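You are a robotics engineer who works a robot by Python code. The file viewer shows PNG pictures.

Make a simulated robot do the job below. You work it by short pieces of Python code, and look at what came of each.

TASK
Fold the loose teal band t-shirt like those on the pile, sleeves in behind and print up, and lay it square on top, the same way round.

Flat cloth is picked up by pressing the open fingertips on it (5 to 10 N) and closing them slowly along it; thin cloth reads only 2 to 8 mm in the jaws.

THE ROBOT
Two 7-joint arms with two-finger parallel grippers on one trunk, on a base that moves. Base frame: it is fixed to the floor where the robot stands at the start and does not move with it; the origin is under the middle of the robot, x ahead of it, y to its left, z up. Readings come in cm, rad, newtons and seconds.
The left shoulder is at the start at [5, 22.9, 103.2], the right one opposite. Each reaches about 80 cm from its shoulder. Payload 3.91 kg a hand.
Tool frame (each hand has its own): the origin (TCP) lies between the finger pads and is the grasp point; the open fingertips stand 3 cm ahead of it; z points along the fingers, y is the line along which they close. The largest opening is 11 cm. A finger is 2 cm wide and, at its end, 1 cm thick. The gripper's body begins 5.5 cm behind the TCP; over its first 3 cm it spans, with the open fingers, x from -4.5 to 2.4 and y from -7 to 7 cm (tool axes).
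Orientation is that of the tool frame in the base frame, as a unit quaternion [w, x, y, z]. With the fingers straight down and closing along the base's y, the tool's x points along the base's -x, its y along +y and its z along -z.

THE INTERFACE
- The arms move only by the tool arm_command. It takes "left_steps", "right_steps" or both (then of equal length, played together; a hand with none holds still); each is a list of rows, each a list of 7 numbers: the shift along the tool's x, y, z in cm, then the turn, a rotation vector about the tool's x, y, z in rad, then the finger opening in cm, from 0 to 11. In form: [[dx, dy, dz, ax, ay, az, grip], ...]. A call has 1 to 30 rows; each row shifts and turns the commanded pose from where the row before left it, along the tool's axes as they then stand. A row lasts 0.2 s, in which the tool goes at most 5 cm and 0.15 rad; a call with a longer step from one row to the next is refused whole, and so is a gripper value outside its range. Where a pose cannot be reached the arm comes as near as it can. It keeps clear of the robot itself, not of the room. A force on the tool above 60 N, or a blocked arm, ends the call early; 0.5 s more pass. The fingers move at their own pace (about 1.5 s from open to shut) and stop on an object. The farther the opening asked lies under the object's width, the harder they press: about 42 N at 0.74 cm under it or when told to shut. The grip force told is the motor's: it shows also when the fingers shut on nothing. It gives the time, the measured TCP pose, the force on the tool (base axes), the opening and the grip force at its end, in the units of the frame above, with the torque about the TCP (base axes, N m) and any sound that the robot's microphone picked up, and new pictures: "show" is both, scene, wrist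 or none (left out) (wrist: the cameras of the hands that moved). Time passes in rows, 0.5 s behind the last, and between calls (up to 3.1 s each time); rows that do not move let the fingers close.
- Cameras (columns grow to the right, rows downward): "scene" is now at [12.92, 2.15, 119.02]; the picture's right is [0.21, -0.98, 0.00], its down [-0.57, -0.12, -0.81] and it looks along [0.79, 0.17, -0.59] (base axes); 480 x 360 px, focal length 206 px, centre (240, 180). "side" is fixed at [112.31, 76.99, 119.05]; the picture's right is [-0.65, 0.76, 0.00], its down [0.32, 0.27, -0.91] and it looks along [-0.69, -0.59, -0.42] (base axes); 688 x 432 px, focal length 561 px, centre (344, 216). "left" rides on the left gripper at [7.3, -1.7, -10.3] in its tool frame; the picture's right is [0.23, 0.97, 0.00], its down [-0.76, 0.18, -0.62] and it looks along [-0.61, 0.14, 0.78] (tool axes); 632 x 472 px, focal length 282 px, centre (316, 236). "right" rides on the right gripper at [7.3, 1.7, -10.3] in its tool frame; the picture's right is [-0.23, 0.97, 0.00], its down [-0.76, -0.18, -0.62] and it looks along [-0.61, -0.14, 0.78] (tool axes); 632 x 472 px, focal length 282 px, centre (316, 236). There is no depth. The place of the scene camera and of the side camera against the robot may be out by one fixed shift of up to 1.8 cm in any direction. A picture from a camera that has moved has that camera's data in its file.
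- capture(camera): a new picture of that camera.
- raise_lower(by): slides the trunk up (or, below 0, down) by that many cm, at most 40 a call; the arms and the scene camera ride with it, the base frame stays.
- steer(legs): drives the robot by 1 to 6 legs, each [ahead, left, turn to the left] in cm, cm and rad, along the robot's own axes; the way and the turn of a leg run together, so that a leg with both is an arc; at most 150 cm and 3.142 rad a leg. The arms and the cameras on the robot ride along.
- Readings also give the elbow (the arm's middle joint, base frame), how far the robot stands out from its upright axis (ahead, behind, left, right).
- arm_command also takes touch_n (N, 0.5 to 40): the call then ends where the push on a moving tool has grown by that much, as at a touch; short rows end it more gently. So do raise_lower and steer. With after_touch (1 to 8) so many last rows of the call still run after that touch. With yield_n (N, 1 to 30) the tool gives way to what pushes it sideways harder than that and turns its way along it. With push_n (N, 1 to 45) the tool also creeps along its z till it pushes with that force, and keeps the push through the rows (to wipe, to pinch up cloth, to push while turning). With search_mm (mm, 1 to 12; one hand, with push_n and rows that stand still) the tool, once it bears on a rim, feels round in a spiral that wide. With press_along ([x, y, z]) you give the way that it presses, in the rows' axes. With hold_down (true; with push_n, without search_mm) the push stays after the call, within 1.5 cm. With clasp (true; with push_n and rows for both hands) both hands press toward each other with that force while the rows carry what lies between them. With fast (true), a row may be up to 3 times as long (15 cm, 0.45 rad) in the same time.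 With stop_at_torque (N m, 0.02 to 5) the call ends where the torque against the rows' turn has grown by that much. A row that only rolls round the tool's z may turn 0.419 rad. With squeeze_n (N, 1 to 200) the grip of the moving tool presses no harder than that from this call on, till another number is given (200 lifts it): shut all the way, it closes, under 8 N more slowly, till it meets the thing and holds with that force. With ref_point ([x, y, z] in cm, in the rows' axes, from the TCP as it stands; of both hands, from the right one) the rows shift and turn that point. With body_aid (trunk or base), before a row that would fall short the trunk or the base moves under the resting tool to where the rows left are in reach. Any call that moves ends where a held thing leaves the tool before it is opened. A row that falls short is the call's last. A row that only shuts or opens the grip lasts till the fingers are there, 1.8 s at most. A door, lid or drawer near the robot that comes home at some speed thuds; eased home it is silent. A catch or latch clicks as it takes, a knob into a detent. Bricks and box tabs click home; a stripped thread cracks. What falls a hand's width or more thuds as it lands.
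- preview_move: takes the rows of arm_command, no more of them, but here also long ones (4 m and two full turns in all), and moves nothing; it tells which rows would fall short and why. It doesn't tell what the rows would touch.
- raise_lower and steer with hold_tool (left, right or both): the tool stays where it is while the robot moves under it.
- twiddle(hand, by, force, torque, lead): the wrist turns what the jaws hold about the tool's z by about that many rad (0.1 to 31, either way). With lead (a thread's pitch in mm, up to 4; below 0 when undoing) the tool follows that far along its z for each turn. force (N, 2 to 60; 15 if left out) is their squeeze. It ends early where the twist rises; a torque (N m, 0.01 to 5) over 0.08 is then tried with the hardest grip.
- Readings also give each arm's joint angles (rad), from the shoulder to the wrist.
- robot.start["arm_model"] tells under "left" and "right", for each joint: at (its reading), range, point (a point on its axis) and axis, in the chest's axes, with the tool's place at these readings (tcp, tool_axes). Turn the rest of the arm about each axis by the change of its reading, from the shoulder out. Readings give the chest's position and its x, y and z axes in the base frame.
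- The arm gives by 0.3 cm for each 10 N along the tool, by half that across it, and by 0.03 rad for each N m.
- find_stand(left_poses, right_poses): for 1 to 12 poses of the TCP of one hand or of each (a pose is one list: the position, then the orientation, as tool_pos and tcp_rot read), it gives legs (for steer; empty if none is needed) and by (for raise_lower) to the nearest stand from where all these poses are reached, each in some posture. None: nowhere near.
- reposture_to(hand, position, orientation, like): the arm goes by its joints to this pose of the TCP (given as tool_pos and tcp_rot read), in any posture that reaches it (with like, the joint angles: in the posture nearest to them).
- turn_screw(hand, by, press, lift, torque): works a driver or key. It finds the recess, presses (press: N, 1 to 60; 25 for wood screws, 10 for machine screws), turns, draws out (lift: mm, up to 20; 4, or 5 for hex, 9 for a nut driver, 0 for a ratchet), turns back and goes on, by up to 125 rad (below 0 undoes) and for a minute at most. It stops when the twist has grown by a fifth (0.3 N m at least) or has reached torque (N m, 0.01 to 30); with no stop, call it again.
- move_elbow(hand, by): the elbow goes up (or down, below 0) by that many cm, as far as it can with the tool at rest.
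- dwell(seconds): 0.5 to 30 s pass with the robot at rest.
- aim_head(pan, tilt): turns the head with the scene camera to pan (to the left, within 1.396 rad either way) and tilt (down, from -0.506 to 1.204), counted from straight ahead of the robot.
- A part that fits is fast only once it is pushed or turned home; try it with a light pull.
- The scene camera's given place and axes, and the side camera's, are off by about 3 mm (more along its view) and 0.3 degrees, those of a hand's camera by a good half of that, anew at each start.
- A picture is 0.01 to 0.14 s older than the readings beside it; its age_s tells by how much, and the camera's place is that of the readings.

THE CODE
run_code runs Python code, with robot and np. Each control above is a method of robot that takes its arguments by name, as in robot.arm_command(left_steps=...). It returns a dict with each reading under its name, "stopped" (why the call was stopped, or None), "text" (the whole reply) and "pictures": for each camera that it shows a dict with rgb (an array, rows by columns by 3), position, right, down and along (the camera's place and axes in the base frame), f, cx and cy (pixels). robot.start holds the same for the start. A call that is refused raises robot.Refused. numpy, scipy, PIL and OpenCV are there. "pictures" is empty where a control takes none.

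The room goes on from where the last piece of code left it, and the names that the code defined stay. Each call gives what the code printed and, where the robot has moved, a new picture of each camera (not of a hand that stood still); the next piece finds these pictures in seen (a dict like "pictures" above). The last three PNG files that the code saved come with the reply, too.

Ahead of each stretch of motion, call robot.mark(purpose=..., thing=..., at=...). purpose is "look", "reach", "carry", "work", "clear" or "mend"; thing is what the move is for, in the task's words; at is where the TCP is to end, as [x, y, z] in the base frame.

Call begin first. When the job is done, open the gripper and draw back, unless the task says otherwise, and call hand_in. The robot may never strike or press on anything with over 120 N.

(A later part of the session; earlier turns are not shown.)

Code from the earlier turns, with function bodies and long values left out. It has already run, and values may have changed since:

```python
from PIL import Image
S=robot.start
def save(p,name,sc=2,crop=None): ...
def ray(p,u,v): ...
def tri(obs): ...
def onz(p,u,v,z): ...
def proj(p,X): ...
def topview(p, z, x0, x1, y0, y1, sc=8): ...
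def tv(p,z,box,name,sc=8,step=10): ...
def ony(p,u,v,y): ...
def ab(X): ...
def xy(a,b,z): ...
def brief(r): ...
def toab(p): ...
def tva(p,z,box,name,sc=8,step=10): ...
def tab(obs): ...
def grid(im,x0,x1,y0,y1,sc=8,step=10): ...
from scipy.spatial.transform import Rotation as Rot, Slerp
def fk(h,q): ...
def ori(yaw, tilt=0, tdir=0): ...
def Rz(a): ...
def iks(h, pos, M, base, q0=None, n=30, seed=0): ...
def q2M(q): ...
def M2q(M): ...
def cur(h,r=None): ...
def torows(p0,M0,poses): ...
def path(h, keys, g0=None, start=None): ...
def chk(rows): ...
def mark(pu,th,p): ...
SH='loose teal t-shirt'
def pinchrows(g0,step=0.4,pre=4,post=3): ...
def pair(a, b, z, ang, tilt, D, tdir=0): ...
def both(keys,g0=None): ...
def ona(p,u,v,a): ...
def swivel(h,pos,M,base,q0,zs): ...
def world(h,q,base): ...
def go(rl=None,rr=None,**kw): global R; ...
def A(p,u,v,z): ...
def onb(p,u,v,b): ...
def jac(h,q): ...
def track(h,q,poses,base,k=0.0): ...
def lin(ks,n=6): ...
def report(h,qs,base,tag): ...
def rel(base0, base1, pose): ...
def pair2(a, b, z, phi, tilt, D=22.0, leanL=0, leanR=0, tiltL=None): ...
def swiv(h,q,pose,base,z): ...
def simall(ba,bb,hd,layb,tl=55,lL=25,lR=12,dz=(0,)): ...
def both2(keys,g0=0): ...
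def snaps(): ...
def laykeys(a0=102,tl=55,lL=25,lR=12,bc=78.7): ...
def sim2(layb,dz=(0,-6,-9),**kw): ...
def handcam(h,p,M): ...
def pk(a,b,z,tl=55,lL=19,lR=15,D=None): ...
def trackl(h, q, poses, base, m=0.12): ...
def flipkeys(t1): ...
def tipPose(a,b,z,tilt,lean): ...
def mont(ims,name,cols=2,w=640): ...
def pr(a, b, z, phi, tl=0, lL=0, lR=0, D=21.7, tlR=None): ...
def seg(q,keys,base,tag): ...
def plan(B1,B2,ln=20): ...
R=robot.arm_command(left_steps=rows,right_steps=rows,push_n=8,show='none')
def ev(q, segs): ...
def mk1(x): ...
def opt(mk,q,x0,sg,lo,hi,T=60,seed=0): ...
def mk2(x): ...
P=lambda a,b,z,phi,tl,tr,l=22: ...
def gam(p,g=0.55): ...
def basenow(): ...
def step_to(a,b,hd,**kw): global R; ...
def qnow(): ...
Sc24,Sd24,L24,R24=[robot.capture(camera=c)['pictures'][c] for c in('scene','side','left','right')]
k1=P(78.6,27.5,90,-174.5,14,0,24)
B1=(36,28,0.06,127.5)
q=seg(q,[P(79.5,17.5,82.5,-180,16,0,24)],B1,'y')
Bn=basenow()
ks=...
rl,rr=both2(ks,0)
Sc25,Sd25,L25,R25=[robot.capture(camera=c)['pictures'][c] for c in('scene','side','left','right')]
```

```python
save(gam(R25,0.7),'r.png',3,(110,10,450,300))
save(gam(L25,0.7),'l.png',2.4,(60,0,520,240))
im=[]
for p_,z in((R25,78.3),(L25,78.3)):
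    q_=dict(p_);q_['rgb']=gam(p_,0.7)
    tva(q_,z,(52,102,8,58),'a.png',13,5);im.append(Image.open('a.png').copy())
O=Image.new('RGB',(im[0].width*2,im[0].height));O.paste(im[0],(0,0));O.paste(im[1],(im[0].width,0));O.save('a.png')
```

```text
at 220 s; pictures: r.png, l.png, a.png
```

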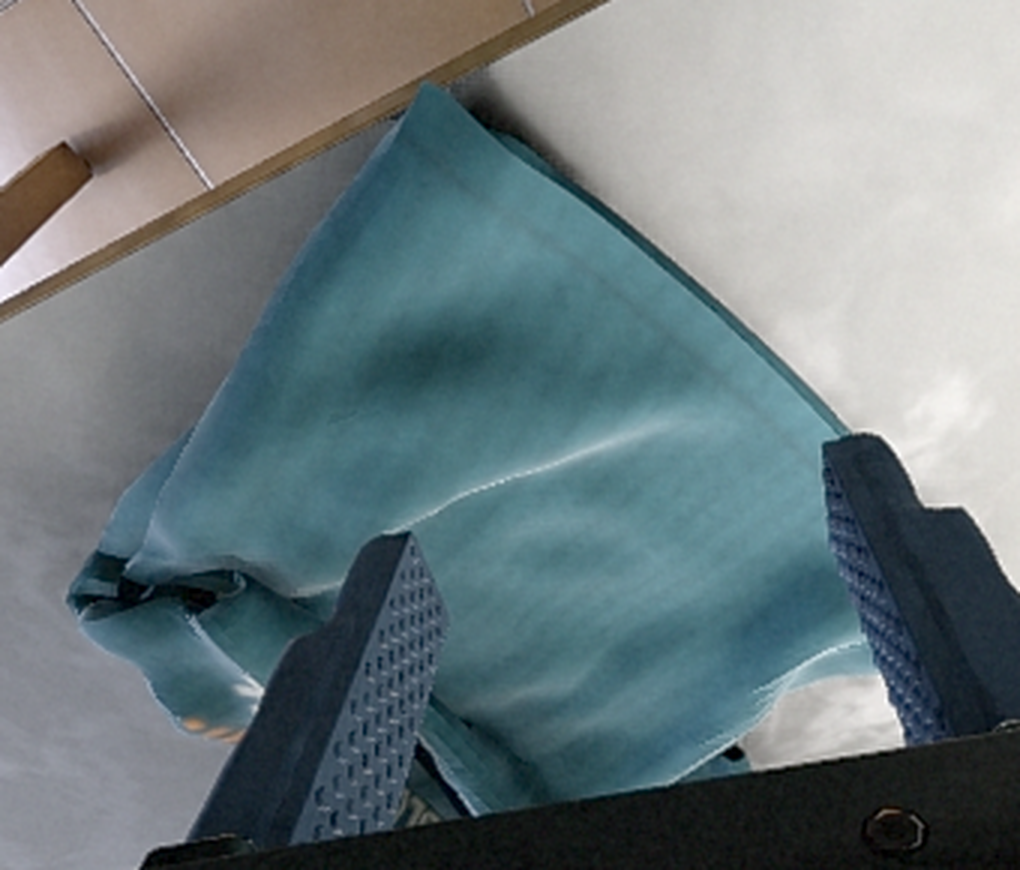

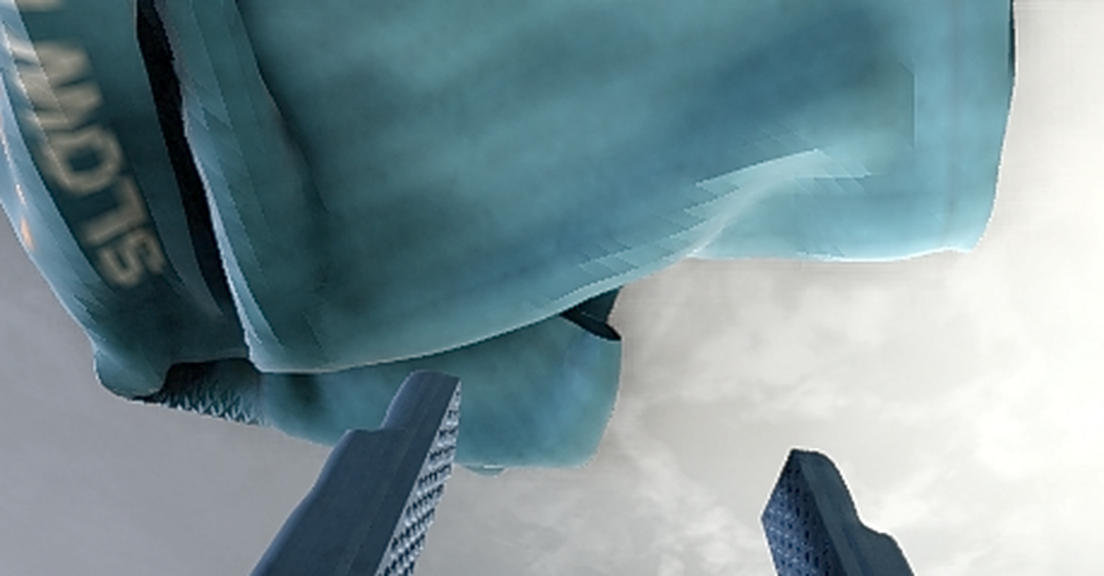

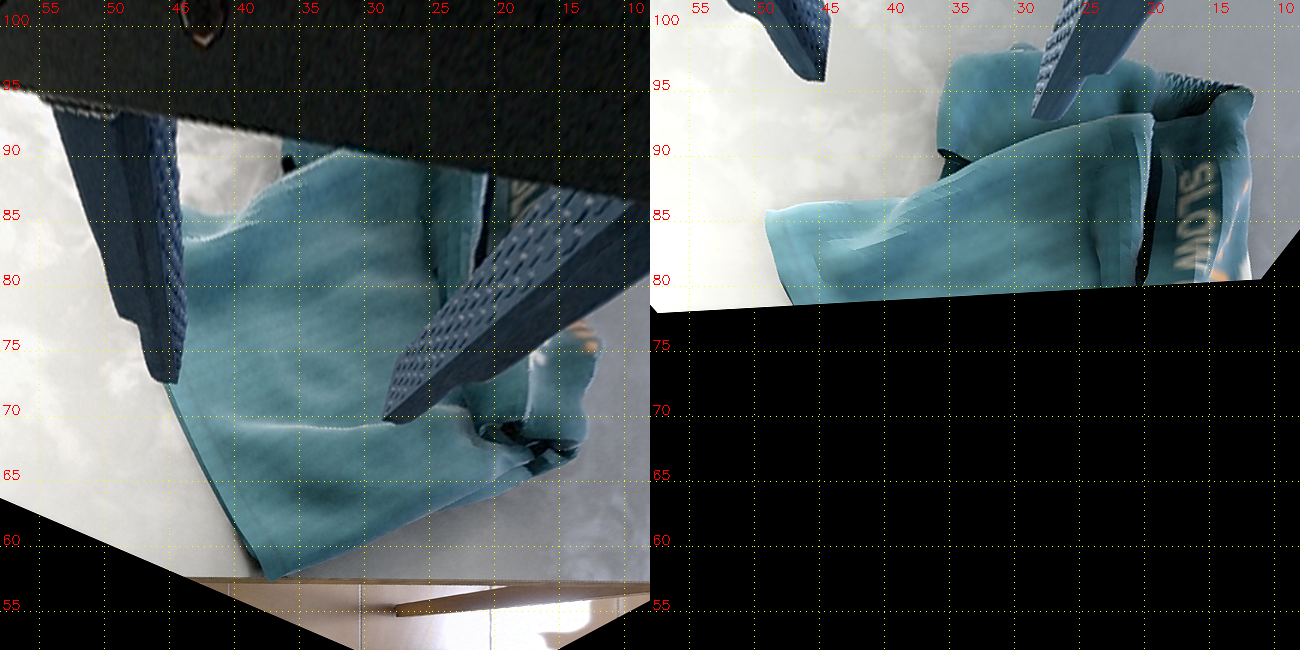

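```python
print('leg',A(S['pictures']['scene'],285,309,0),A(R25,137,63,0))
def hp(a,b,z,yaw,lean=0,tilt=0):
    # fingertip centre at (a,b,z); camera toward yaw; lean away from the camera; tilt toward yaw+90
    M=ori(yaw,tilt,yaw+90)@Rot.from_rotvec([0,-np.radians(lean),0]).as_matrix()
    return np.array([a,b,z])-3*M[:,2],M
KL=hp(84.2,44.2,78.8,-168,8);KR=hp(60.4,34.0,78.8,-157,3)
KL1=hp(84.2,43.6,84,-168,8);KR1=hp(60.5,34.3,84,-157,3)
print(np.round(KL[1][:,1],2),np.round(KR[1][:,1],2))
seg(qnow(),[(KL1,KR1),(KL,KR)],basenow(),'x')
rl=path('left',[(5,*KL1,6),(8,*KL,6)]);rr=path('right',[(5,*KR1,5.5),(8,*KR,5.5)])
mark('mend',SH,KL[0])
go(rl,rr,show='none')
```

```text
leg [ 61.4 -24.3   0. ] [ 60.6 -18.4   0. ]
[-0.21  0.98  0.  ] [-0.39  0.92  0.  ]
   x left margin 0.25 (j6) |q6|min 1.47 maxstep 0.03 elbow b max 60 zmin 102 end q [ 0.54  0.29 -0.82  1.36  0.47 -1.47  0.82] elb [ 56.  60. 102.]
   x right margin 0.30 (j2) |q6|min 1.24 maxstep 0.08 elbow b max 12 zmin 112 end q [ 1.07  0.05 -2.05  1.75  0.89 -1.24  1.62] elb [ 69.   7. 112.]
[(8, np.float64(2.86), np.float64(0.078)), (8, np.float64(2.58), np.float64(0.118))] every row is in reach
stopped None t 222.2
left ab [83.8  44.05 81.73] F [-0.1, -0.2, 0.1] open 5.9 gf 0.0 elbow [ 56.   59.6 102.3] q [0.532, 0.288, -0.806, 1.361, 0.466, -1.477, 0.819]
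right ab [60.29 33.85 81.72] F [0.4, -0.5, 0.0] open 5.5 gf 0.0 elbow [ 69.3   7.3 111.6] q [1.063, 0.052, -2.044, 1.752, 0.885, -1.243, 1.613]
base ab [36.4 27.9] 0.274 chest z 127.53 out [52.0, 30.0, 38.0, 30.0]
at 222 s; pictures: scene, right, left, side
```

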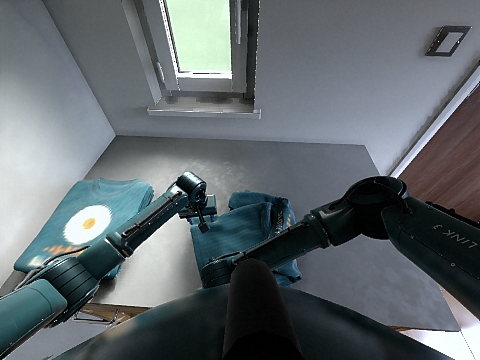

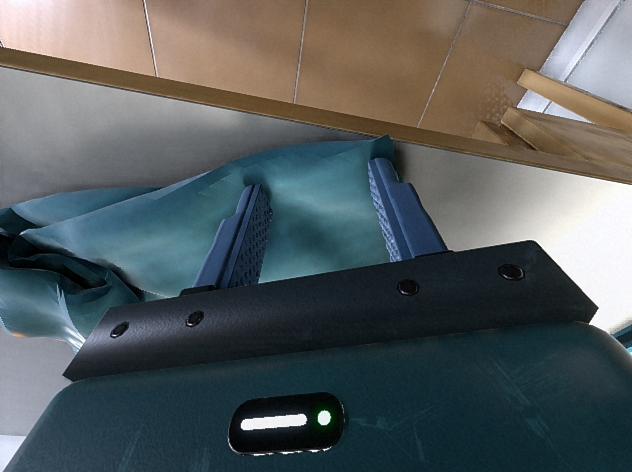

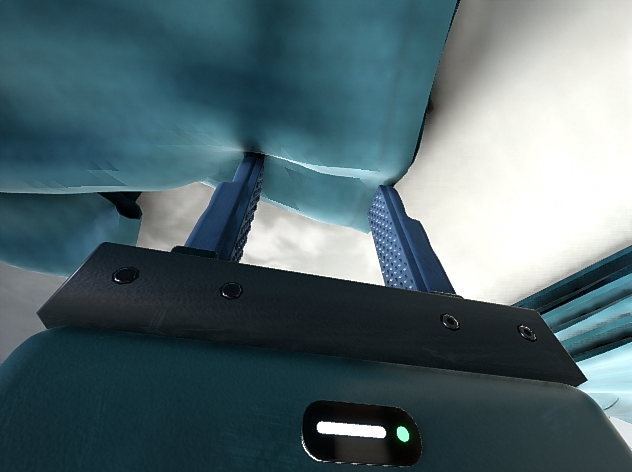

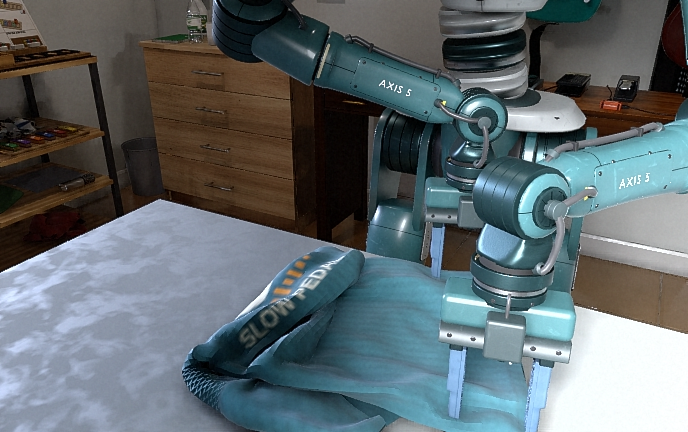

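```python
def prow(g0,pre=4,n=13):
    return [[0,0,0,0,0,0,g0]]*pre+[[0,0,0,0,0,0,float(g)] for g in np.linspace(g0,1.1,n+1)[1:]]+[[0,0,0,0,0,0,0]]*3
R=robot.arm_command(left_steps=prow(6,3,12),right_steps=prow(5.5,3,12),push_n=7,show='none');brief(R)
```

```text
stopped None t 231.8
left ab [83.9  44.08 81.25] F [-1.4, -0.4, 8.1] open 0.65 gf 19.2 elbow [ 55.9  59.4 102.2] q [0.531, 0.281, -0.803, 1.34, 0.456, -1.457, 0.815]
right ab [60.32 33.93 80.53] F [-0.5, -0.7, 6.8] open 0.28 gf 5.5 elbow [ 69.    7.5 111. ] q [1.038, 0.047, -2.054, 1.714, 0.869, -1.222, 1.592]
base ab [36.4 27.9] 0.274 chest z 127.5 out [52.0, 30.0, 38.0, 30.0]
at 232 s; pictures: scene, right, left, side
```

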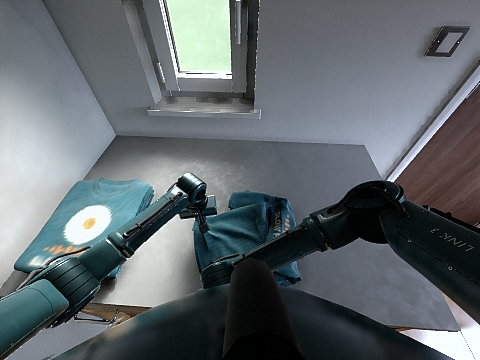

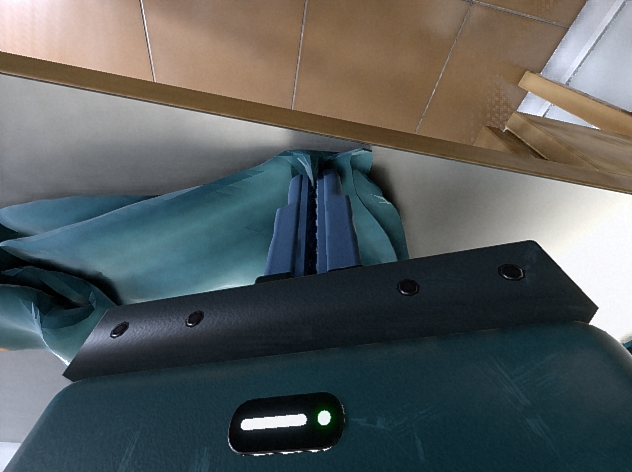

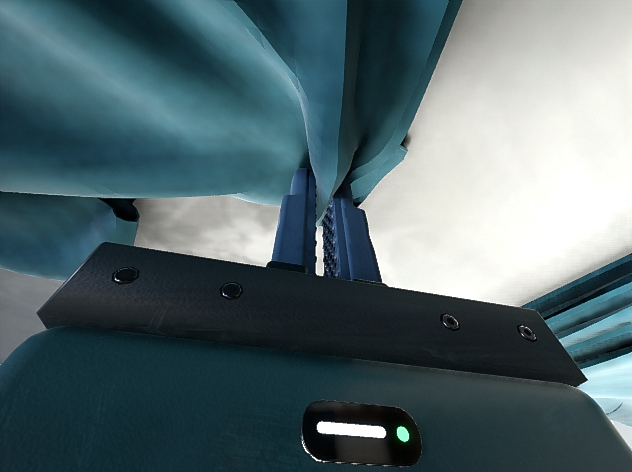

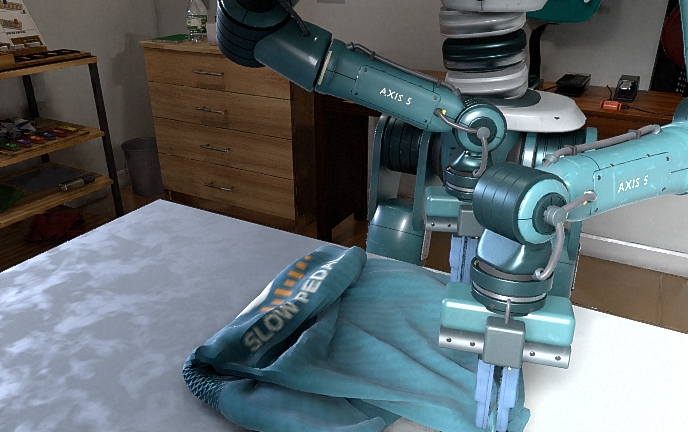

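```python
Dm=25.5
Bn=basenow()
pl,Ml,_=cur('left');pr_,Mr,_=cur('right')
k1=pr(73,39,88,-198,0,9,5,Dm,0);k2=pr(80,36,100,-167,10,16,16,Dm,-5)
q=seg(qnow(),[k1,k2],Bn,'x')
B2=(32.5,0,-0.35,127.5)
print([np.round(world(h,qq,B2)[0],1) for h,qq in zip(('left','right'),q)])
q=seg(q,[pr(76.5,-21,84,-180,20,24,16,Dm,10)],B2,'y')
rl=path('left',[(4,*k1[0],0),(11,*k2[0],0)],0);rr=path('right',[(4,*k1[1],0),(11,*k2[1],0)],0)
z0=[[0,0,0,0,0,0,0]]*2
mark('mend',SH,k2[0][0])
go(z0+rl,z0+rr,squeeze_n=35,show='none')
```

```text
x left margin 0.34 (j6) |q6|min 1.47 maxstep 0.05 elbow b max 59 zmin 102 end q [ 0.82  0.16 -0.68  1.42  0.54 -1.66  0.86] elb [ 63.  56. 108.]
   x right margin 0.21 (j2) |q6|min 1.26 maxstep 0.09 elbow b max 15 zmin 111 end q [ 1.33  0.23 -1.71  2.12  0.98 -1.5   1.77] elb [ 73.   2. 120.]
[array([ 88.2, -12.6, 100. ]), array([ 63.2,  -7.8, 100. ])]
   y left margin 0.32 (j2) |q6|min 0.95 maxstep 0.12 elbow b max 15 zmin 105 end q [ 0.72 -0.09 -0.76  0.84  0.23 -0.95  1.1 ] elb [ 64.   9. 105.]
   y right margin 0.40 (j4) |q6|min 1.23 maxstep 0.05 elbow b max -39 zmin 116 end q [ 1.21  0.43 -2.07  1.88  0.67 -1.23  1.44] elb [ 51. -43. 116.]
[(13, np.float64(3.66), np.float64(0.132)), (13, np.float64(3.93), np.float64(0.181))] every row is in reach
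Traceback (most recent call last):
  File "code101", line 12, in <module>
    go(z0+rl,z0+rr,squeeze_n=35,show='none')
    ~~^^^^^^^^^^^^^^^^^^^^^^^^^^^^^^^^^^^^^^
  File "code27", line 12, in go
    R=robot.arm_command(**a,**kw);brief(R)
Refused: row 3 steps farther than a row can; nothing moved
at 232 s; pictures: scene, side
```

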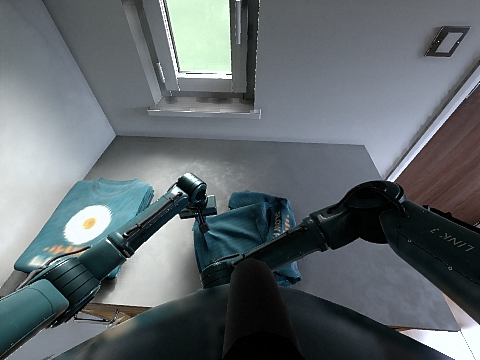

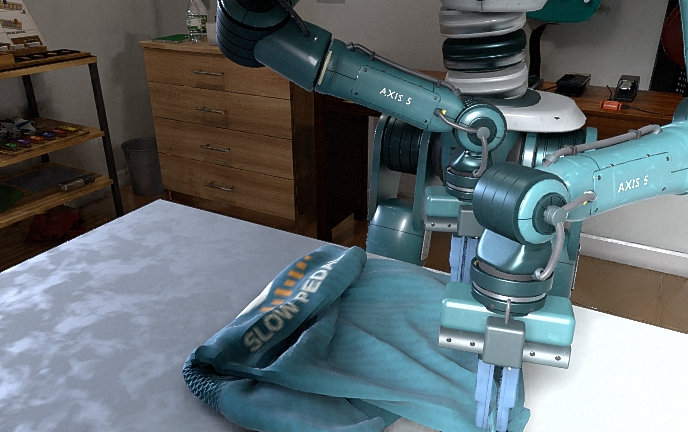

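```python
k1=pr(73.3,39,88,-158,0,9,5,Dm,0);k2=pr(80,36,100,-158,10,16,16,Dm,-5)
q=seg(qnow(),[k1,k2],Bn,'x')
print([np.round(world(h,qq,B2)[0],1) for h,qq in zip(('left','right'),q)])
q=seg(q,[pr(76.5,-21,84,-180,20,24,16,Dm,10)],B2,'y')
rl=path('left',[(3,*k1[0],0),(8,*k2[0],0)],0);rr=path('right',[(3,*k1[1],0),(8,*k2[1],0)],0)
mark('mend',SH,k2[0][0])
go(z0+rl,z0+rr,squeeze_n=35,show='none')
```

```text
x left margin 0.31 (j6) |q6|min 1.48 maxstep 0.03 elbow b max 59 zmin 102 end q [ 0.79  0.19 -0.66  1.48  0.49 -1.7   0.99] elb [ 62.  57. 107.]
   x right margin 0.35 (j4) |q6|min 1.24 maxstep 0.04 elbow b max 7 zmin 111 end q [ 1.41  0.32 -1.77  2.17  1.02 -1.37  1.61] elb [ 73.  -1. 122.]
[array([ 88.4, -10.6, 100. ]), array([ 63. ,  -9.8, 100. ])]
   y left margin 0.32 (j2) |q6|min 0.95 maxstep 0.13 elbow b max 16 zmin 105 end q [ 0.72 -0.08 -0.77  0.84  0.24 -0.95  1.11] elb [ 64.   9. 105.]
   y right margin 0.36 (j4) |q6|min 1.21 maxstep 0.05 elbow b max -41 zmin 117 end q [ 1.23  0.42 -2.09  1.88  0.68 -1.21  1.46] elb [ 51. -43. 117.]
[(10, np.float64(3.2), np.float64(0.057)), (10, np.float64(3.15), np.float64(0.042))] every row is in reach
stopped None t 234.4
left ab [91.9  40.74 99.6 ] F [-0.1, -0.3, -0.6] open 0.55 gf 36.8 elbow [ 62.4  56.9 106.8] q [0.784, 0.176, -0.649, 1.464, 0.468, -1.703, 0.991]
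right ab [68.24 31.12 99.81] F [0.6, -0.2, -0.3] open 0.2 gf 42.4 elbow [ 72.6  -0.8 122.1] q [1.405, 0.33, -1.77, 2.164, 1.021, -1.365, 1.602]
base ab [36.4 27.9] 0.274 chest z 127.47 out [59.0, 30.0, 34.0, 37.0]
at 235 s; pictures: scene, right, left, side
```

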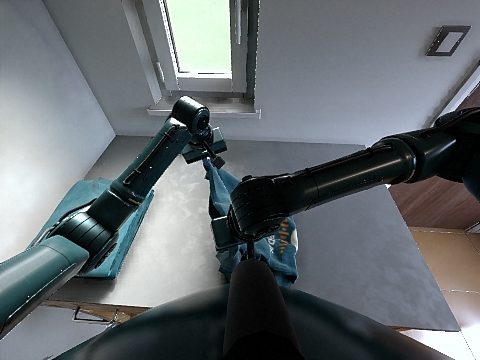

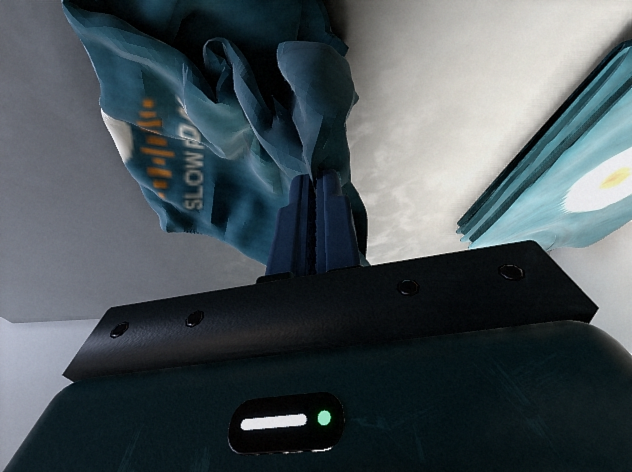

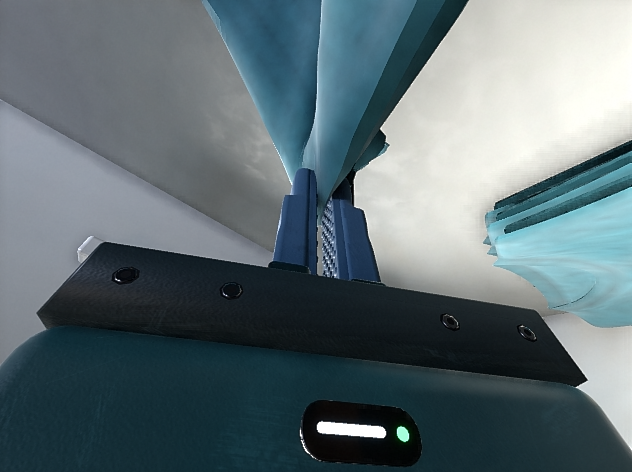

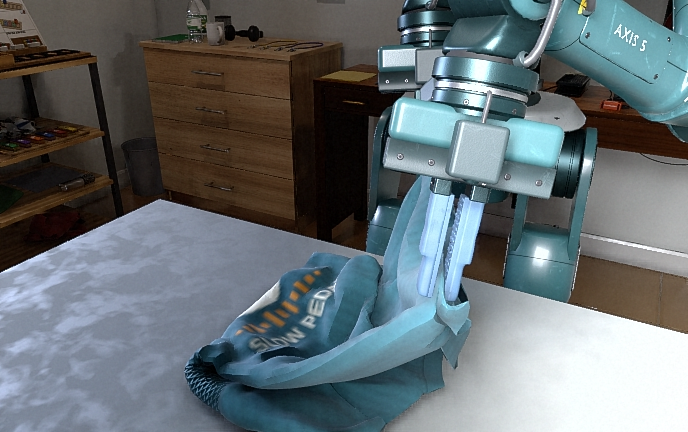

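```python
mark('mend',SH,(88.4,-10.6,100))
step_to(*B2[:3])
```

```text
stopped None t 239.0
left ab [ 88.52 -10.25  99.57] F [0.0, -0.1, -0.7] open 0.55 gf 36.2 elbow [ 67.9  16.3 106.8] q [0.782, 0.178, -0.646, 1.464, 0.475, -1.7, 0.986]
right ab [63.05 -9.72 99.76] F [0.6, -0.1, -0.5] open 0.2 gf 42.5 elbow [ 54.3 -40.7 122.1] q [1.403, 0.328, -1.77, 2.161, 1.019, -1.367, 1.607]
base ab [32.2  0.4] -0.137 chest z 127.47 out [59.0, 30.0, 34.0, 37.0]
at 240 s; pictures: scene, right, left, side
```

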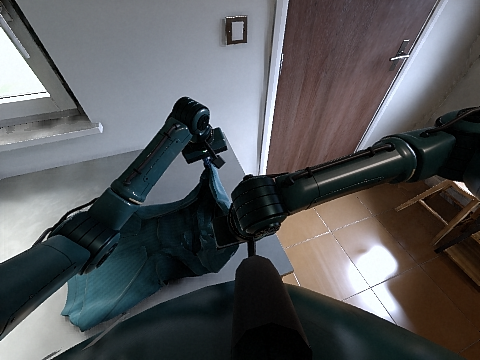

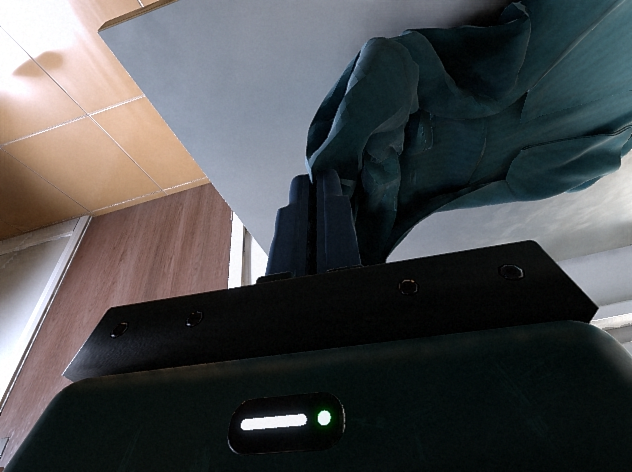

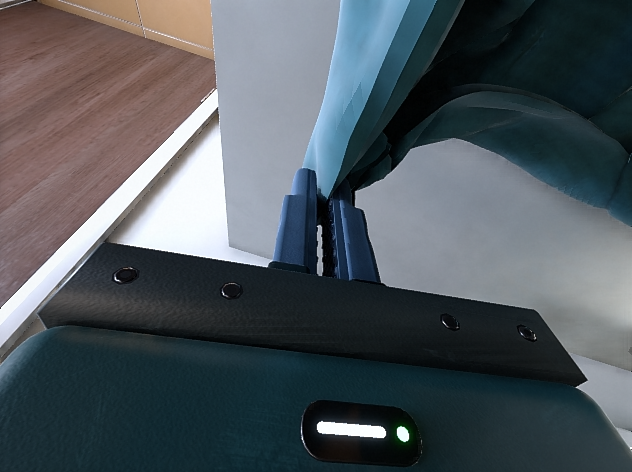

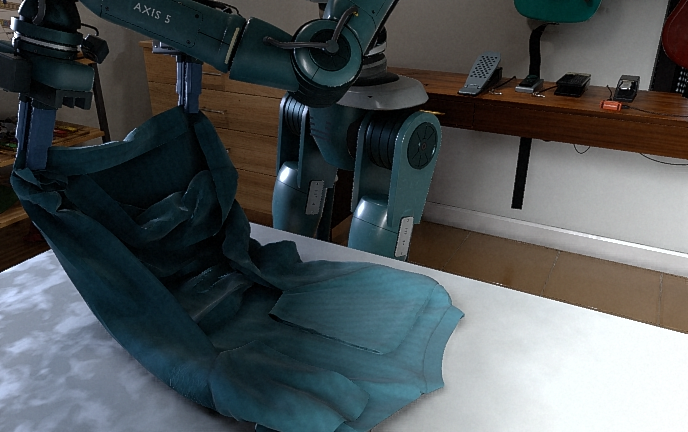

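```python
Sc26,Sd26,L26,R26=[robot.capture(camera=c)['pictures'][c] for c in('scene','side','left','right')]
save(gam(Sd26,0.55),'s.png',2.6,(0,80,480,432))
save(gam(R26,0.5),'r.png',3,(280,0,632,280))
q_=dict(Sc26);q_['rgb']=gam(Sc26,0.6);tva(q_,78.3,(52,105,-30,50),'a.png',12,5)
```

```text
at 240 s; pictures: s.png, r.png, a.png
```

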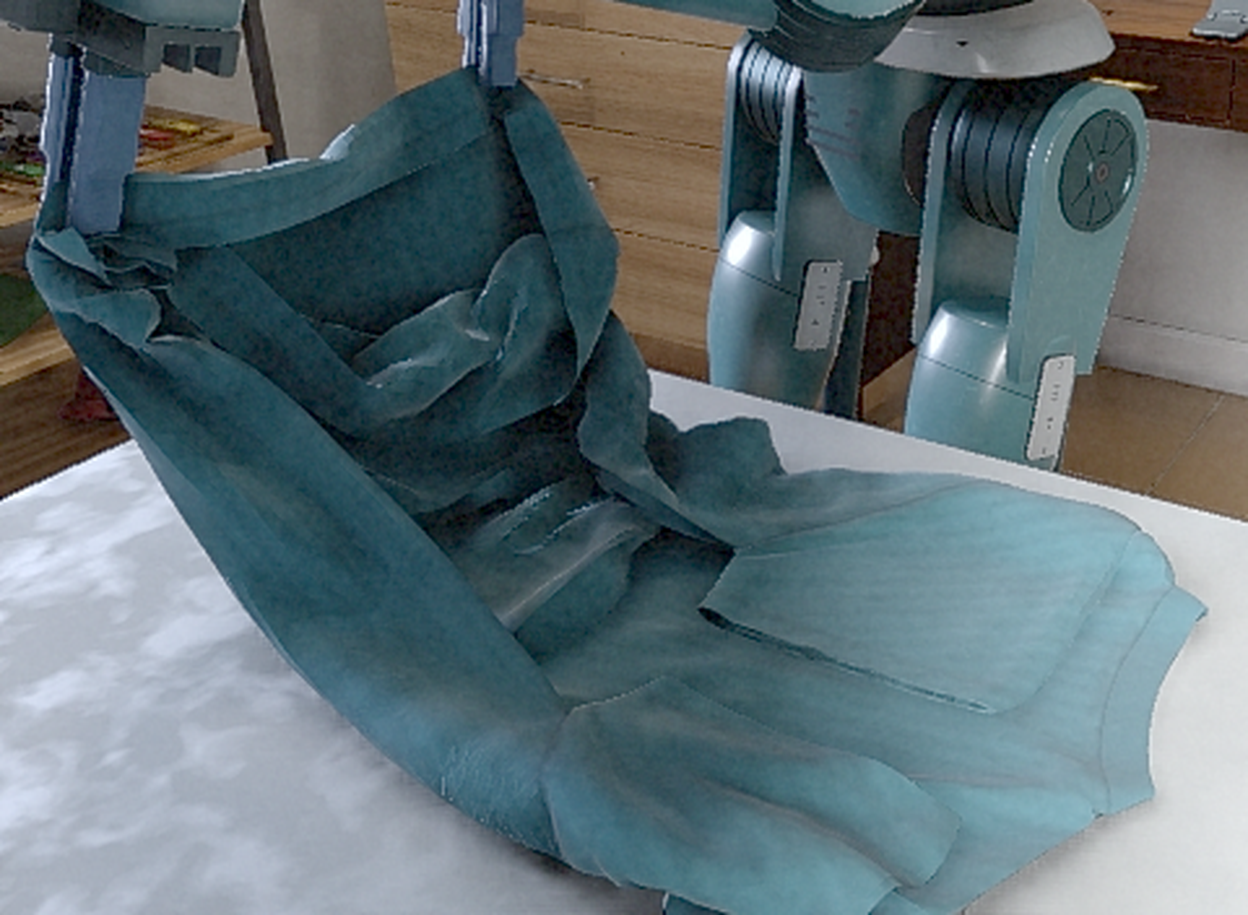

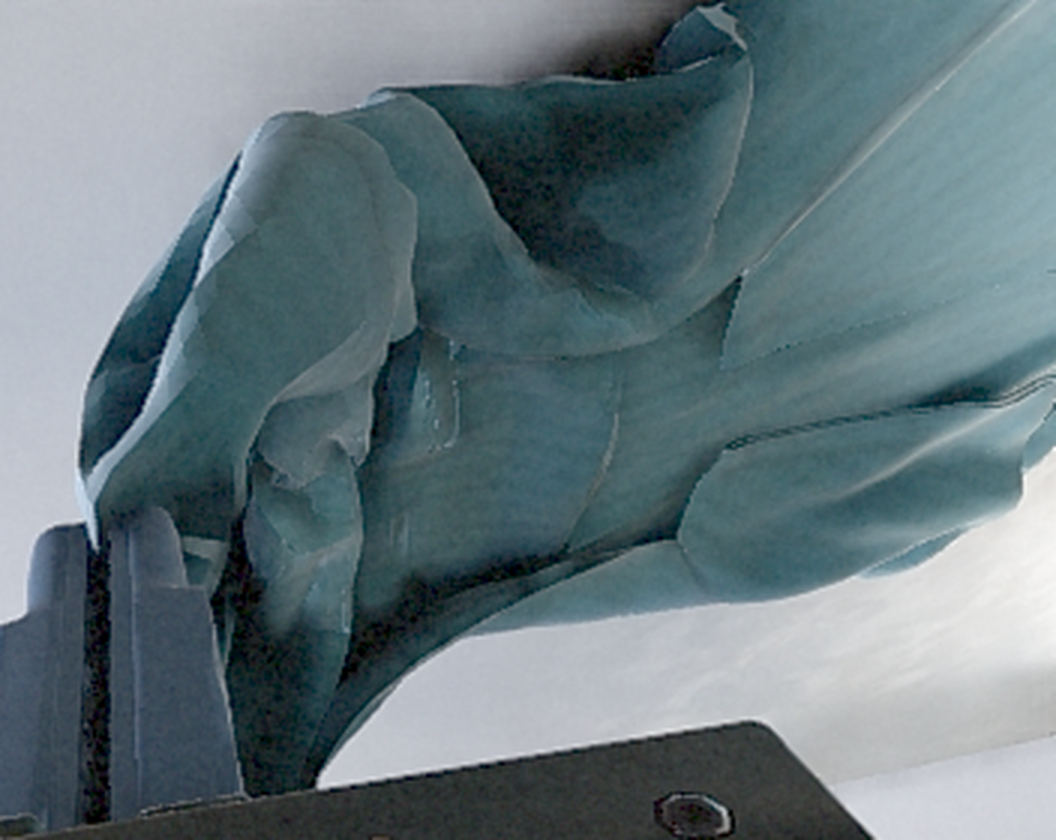

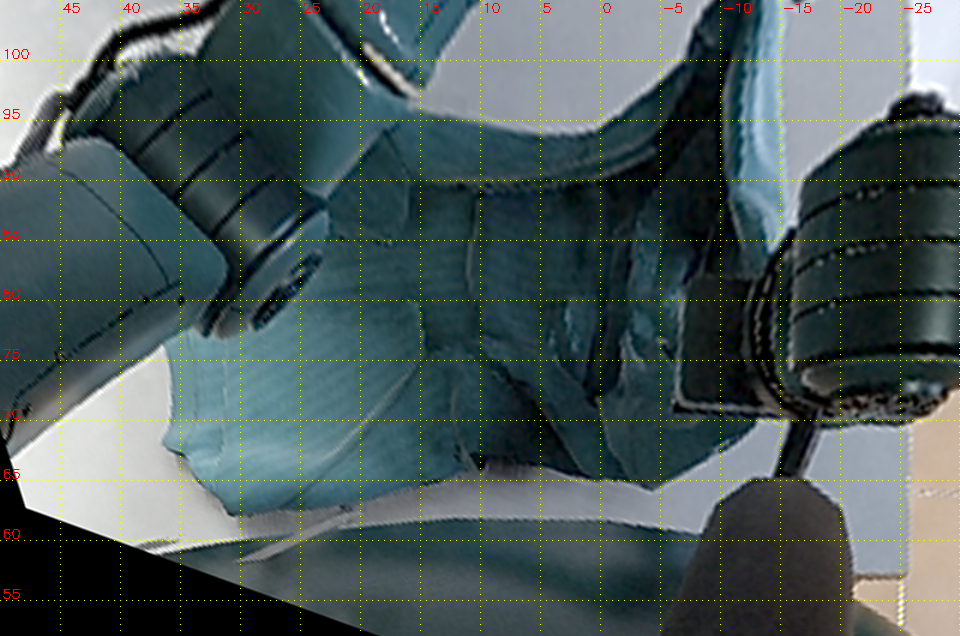

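```python
Bn=basenow()
k1=pr(76.2,-19,91,-180,20,22,16,Dm,8);k2=pr(76,-23,82.3,-180,24,24,14,Dm,12)
KRu=hp(65,-17,91,-180,8,0)
q=seg(qnow(),[k1,k2,(k2[0],KRu)],Bn,'x')
rl=path('left',[(4,*k1[0],0),(8,*k2[0],0),(16,*k2[0],0)],0)
rr=path('right',[(4,*k1[1],0),(8,*k2[1],0),(11,*k2[1],4.5),(16,*KRu,6)],0)
for i in(8,9,10): rr[i][6]=4.5
mark('mend',SH,k2[0][0])
go(rl,rr,show='none')
Sc27,Sd27,L27,R27=[robot.capture(camera=c)['pictures'][c] for c in('scene','side','left','right')]
save(gam(Sd27,0.55),'s.png',2.6,(0,150,480,432))
save(gam(R27,0.55),'r.png',1.8)
q_=dict(Sc27);q_['rgb']=gam(Sc27,0.6);tva(q_,78.3,(52,105,-35,45),'a.png',12,5)
```

```text
x left margin 0.24 (j2) |q6|min 0.79 maxstep 0.09 elbow b max 16 zmin 105 end q [ 0.75 -0.16 -0.74  0.65  0.25 -0.79  1.09] elb [ 63.   7. 106.]
   x right margin 0.36 (j4) |q6|min 1.19 maxstep 0.06 elbow b max -41 zmin 117 end q [ 1.4   0.46 -1.9   2.    1.12 -1.24  1.31] elb [ 52. -44. 122.]
[(16, np.float64(3.42), np.float64(0.053)), (16, np.float64(4.12), np.float64(0.057))] every row is in reach
stopped None t 244.3
left ab [ 88.79 -22.96  82.4 ] F [-0.7, 1.4, 2.7] open 0.55 gf 35.6 elbow [ 63.1   6.9 105.9] q [0.735, -0.157, -0.728, 0.695, 0.222, -0.808, 1.098]
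right ab [ 64.63 -17.07  93.97] F [0.3, -0.4, -0.2] open 6.0 gf 0.0 elbow [ 51.8 -43.9 121.8] q [1.396, 0.456, -1.89, 2.002, 1.115, -1.246, 1.314]
base ab [32.2  0.3] -0.137 chest z 127.43 out [63.0, 30.0, 30.0, 41.0]
at 245 s; pictures: scene, right, left, side, s.png, r.png, a.png
```

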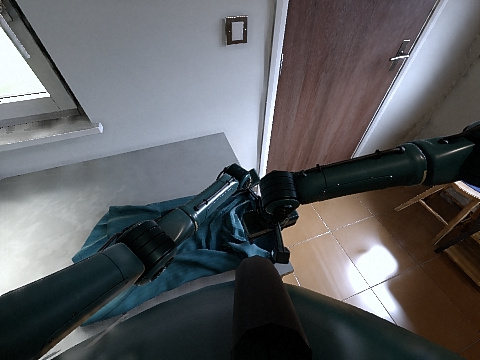

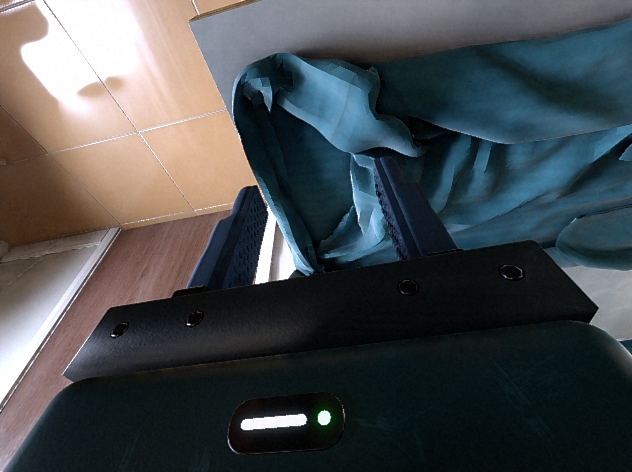

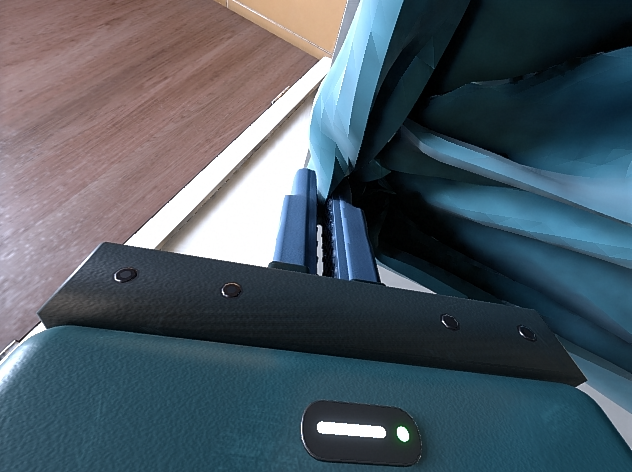

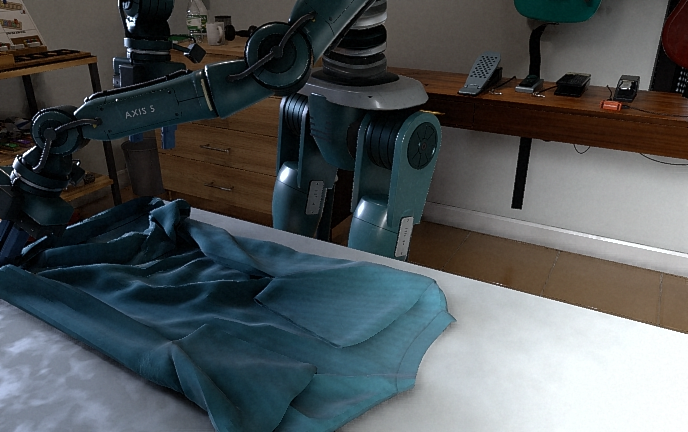

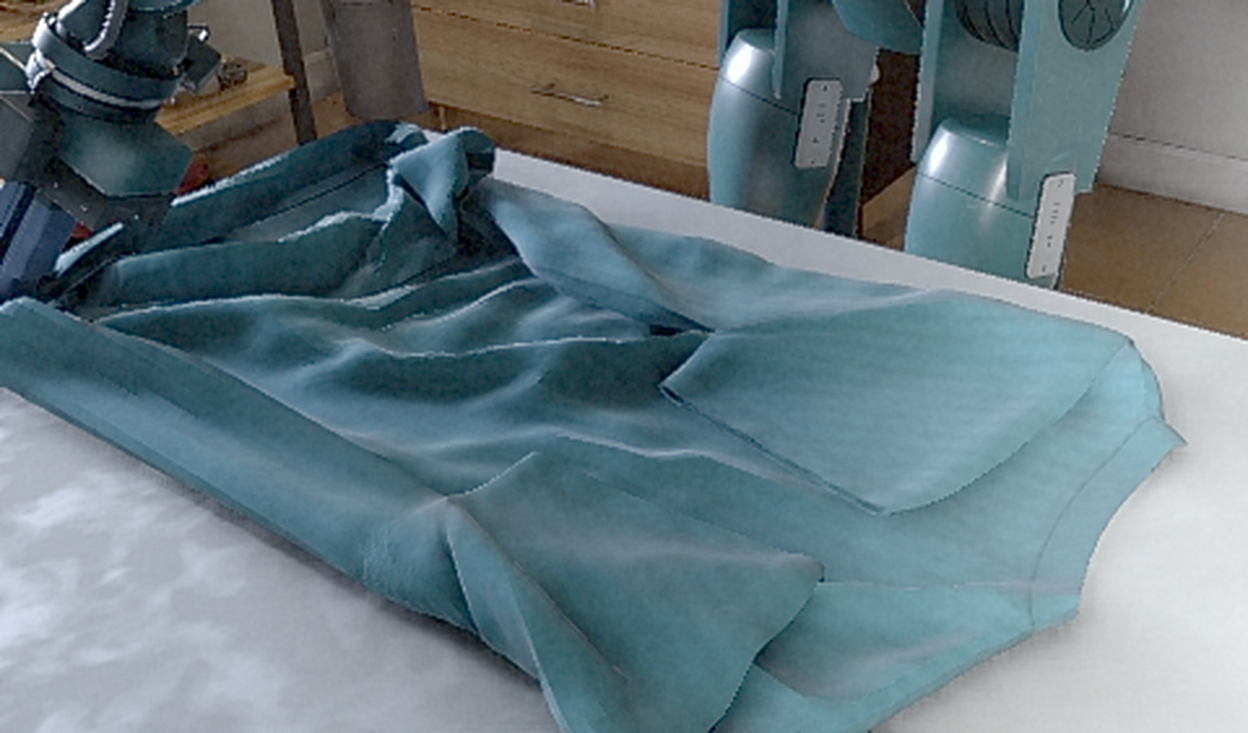

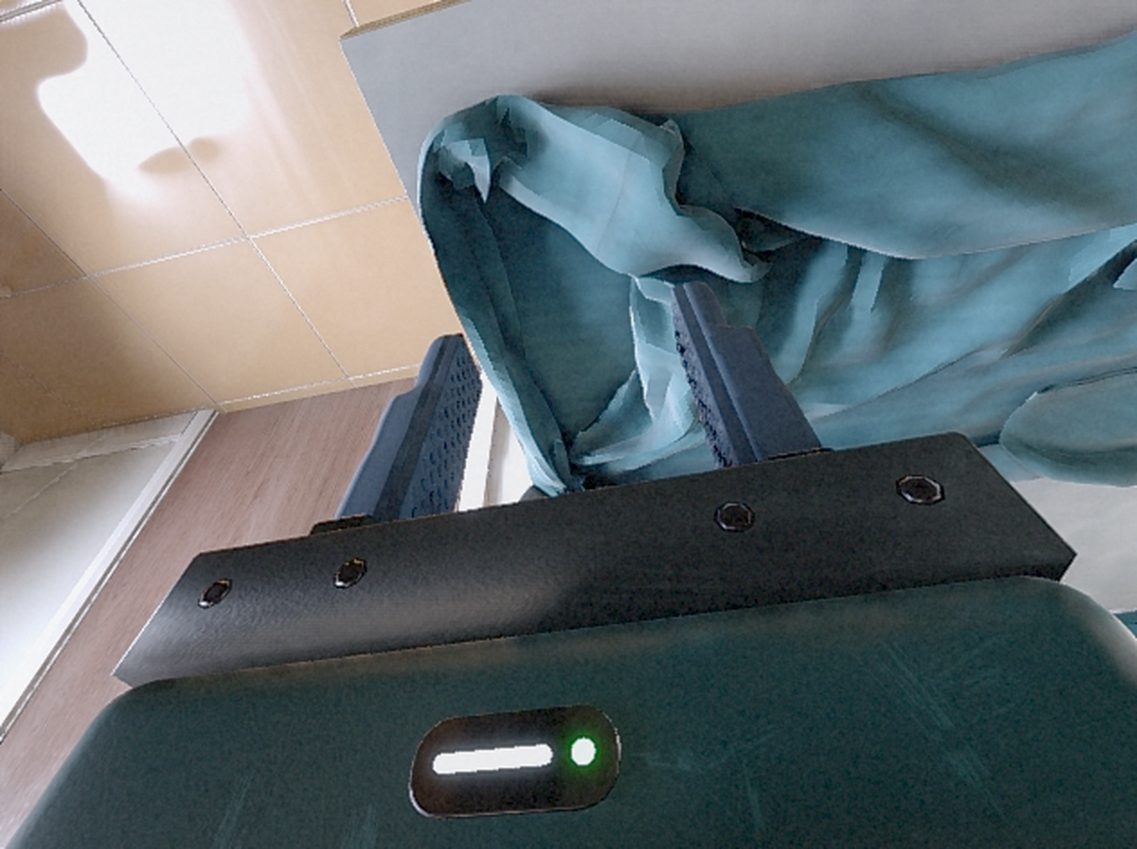

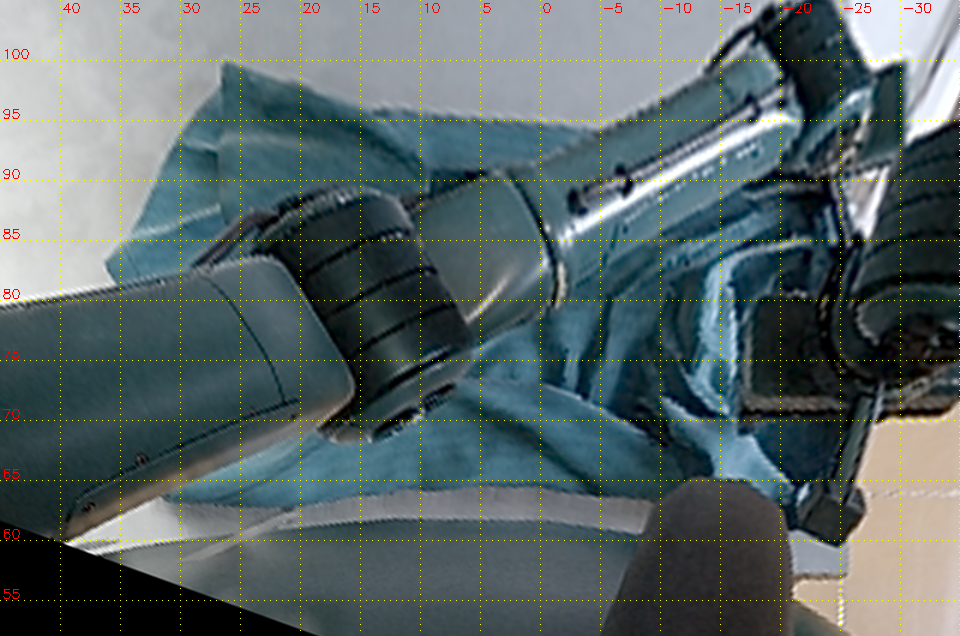

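```python
save(gam(R27,0.5),'r.png',5,(220,35,460,235))
save(gam(Sd27,0.5),'s.png',7,(90,185,250,285))
save(gam(Sc27,0.5),'s2.png',8,(180,170,310,290))
```

```text
at 245 s; pictures: r.png, s.png, s2.png
```

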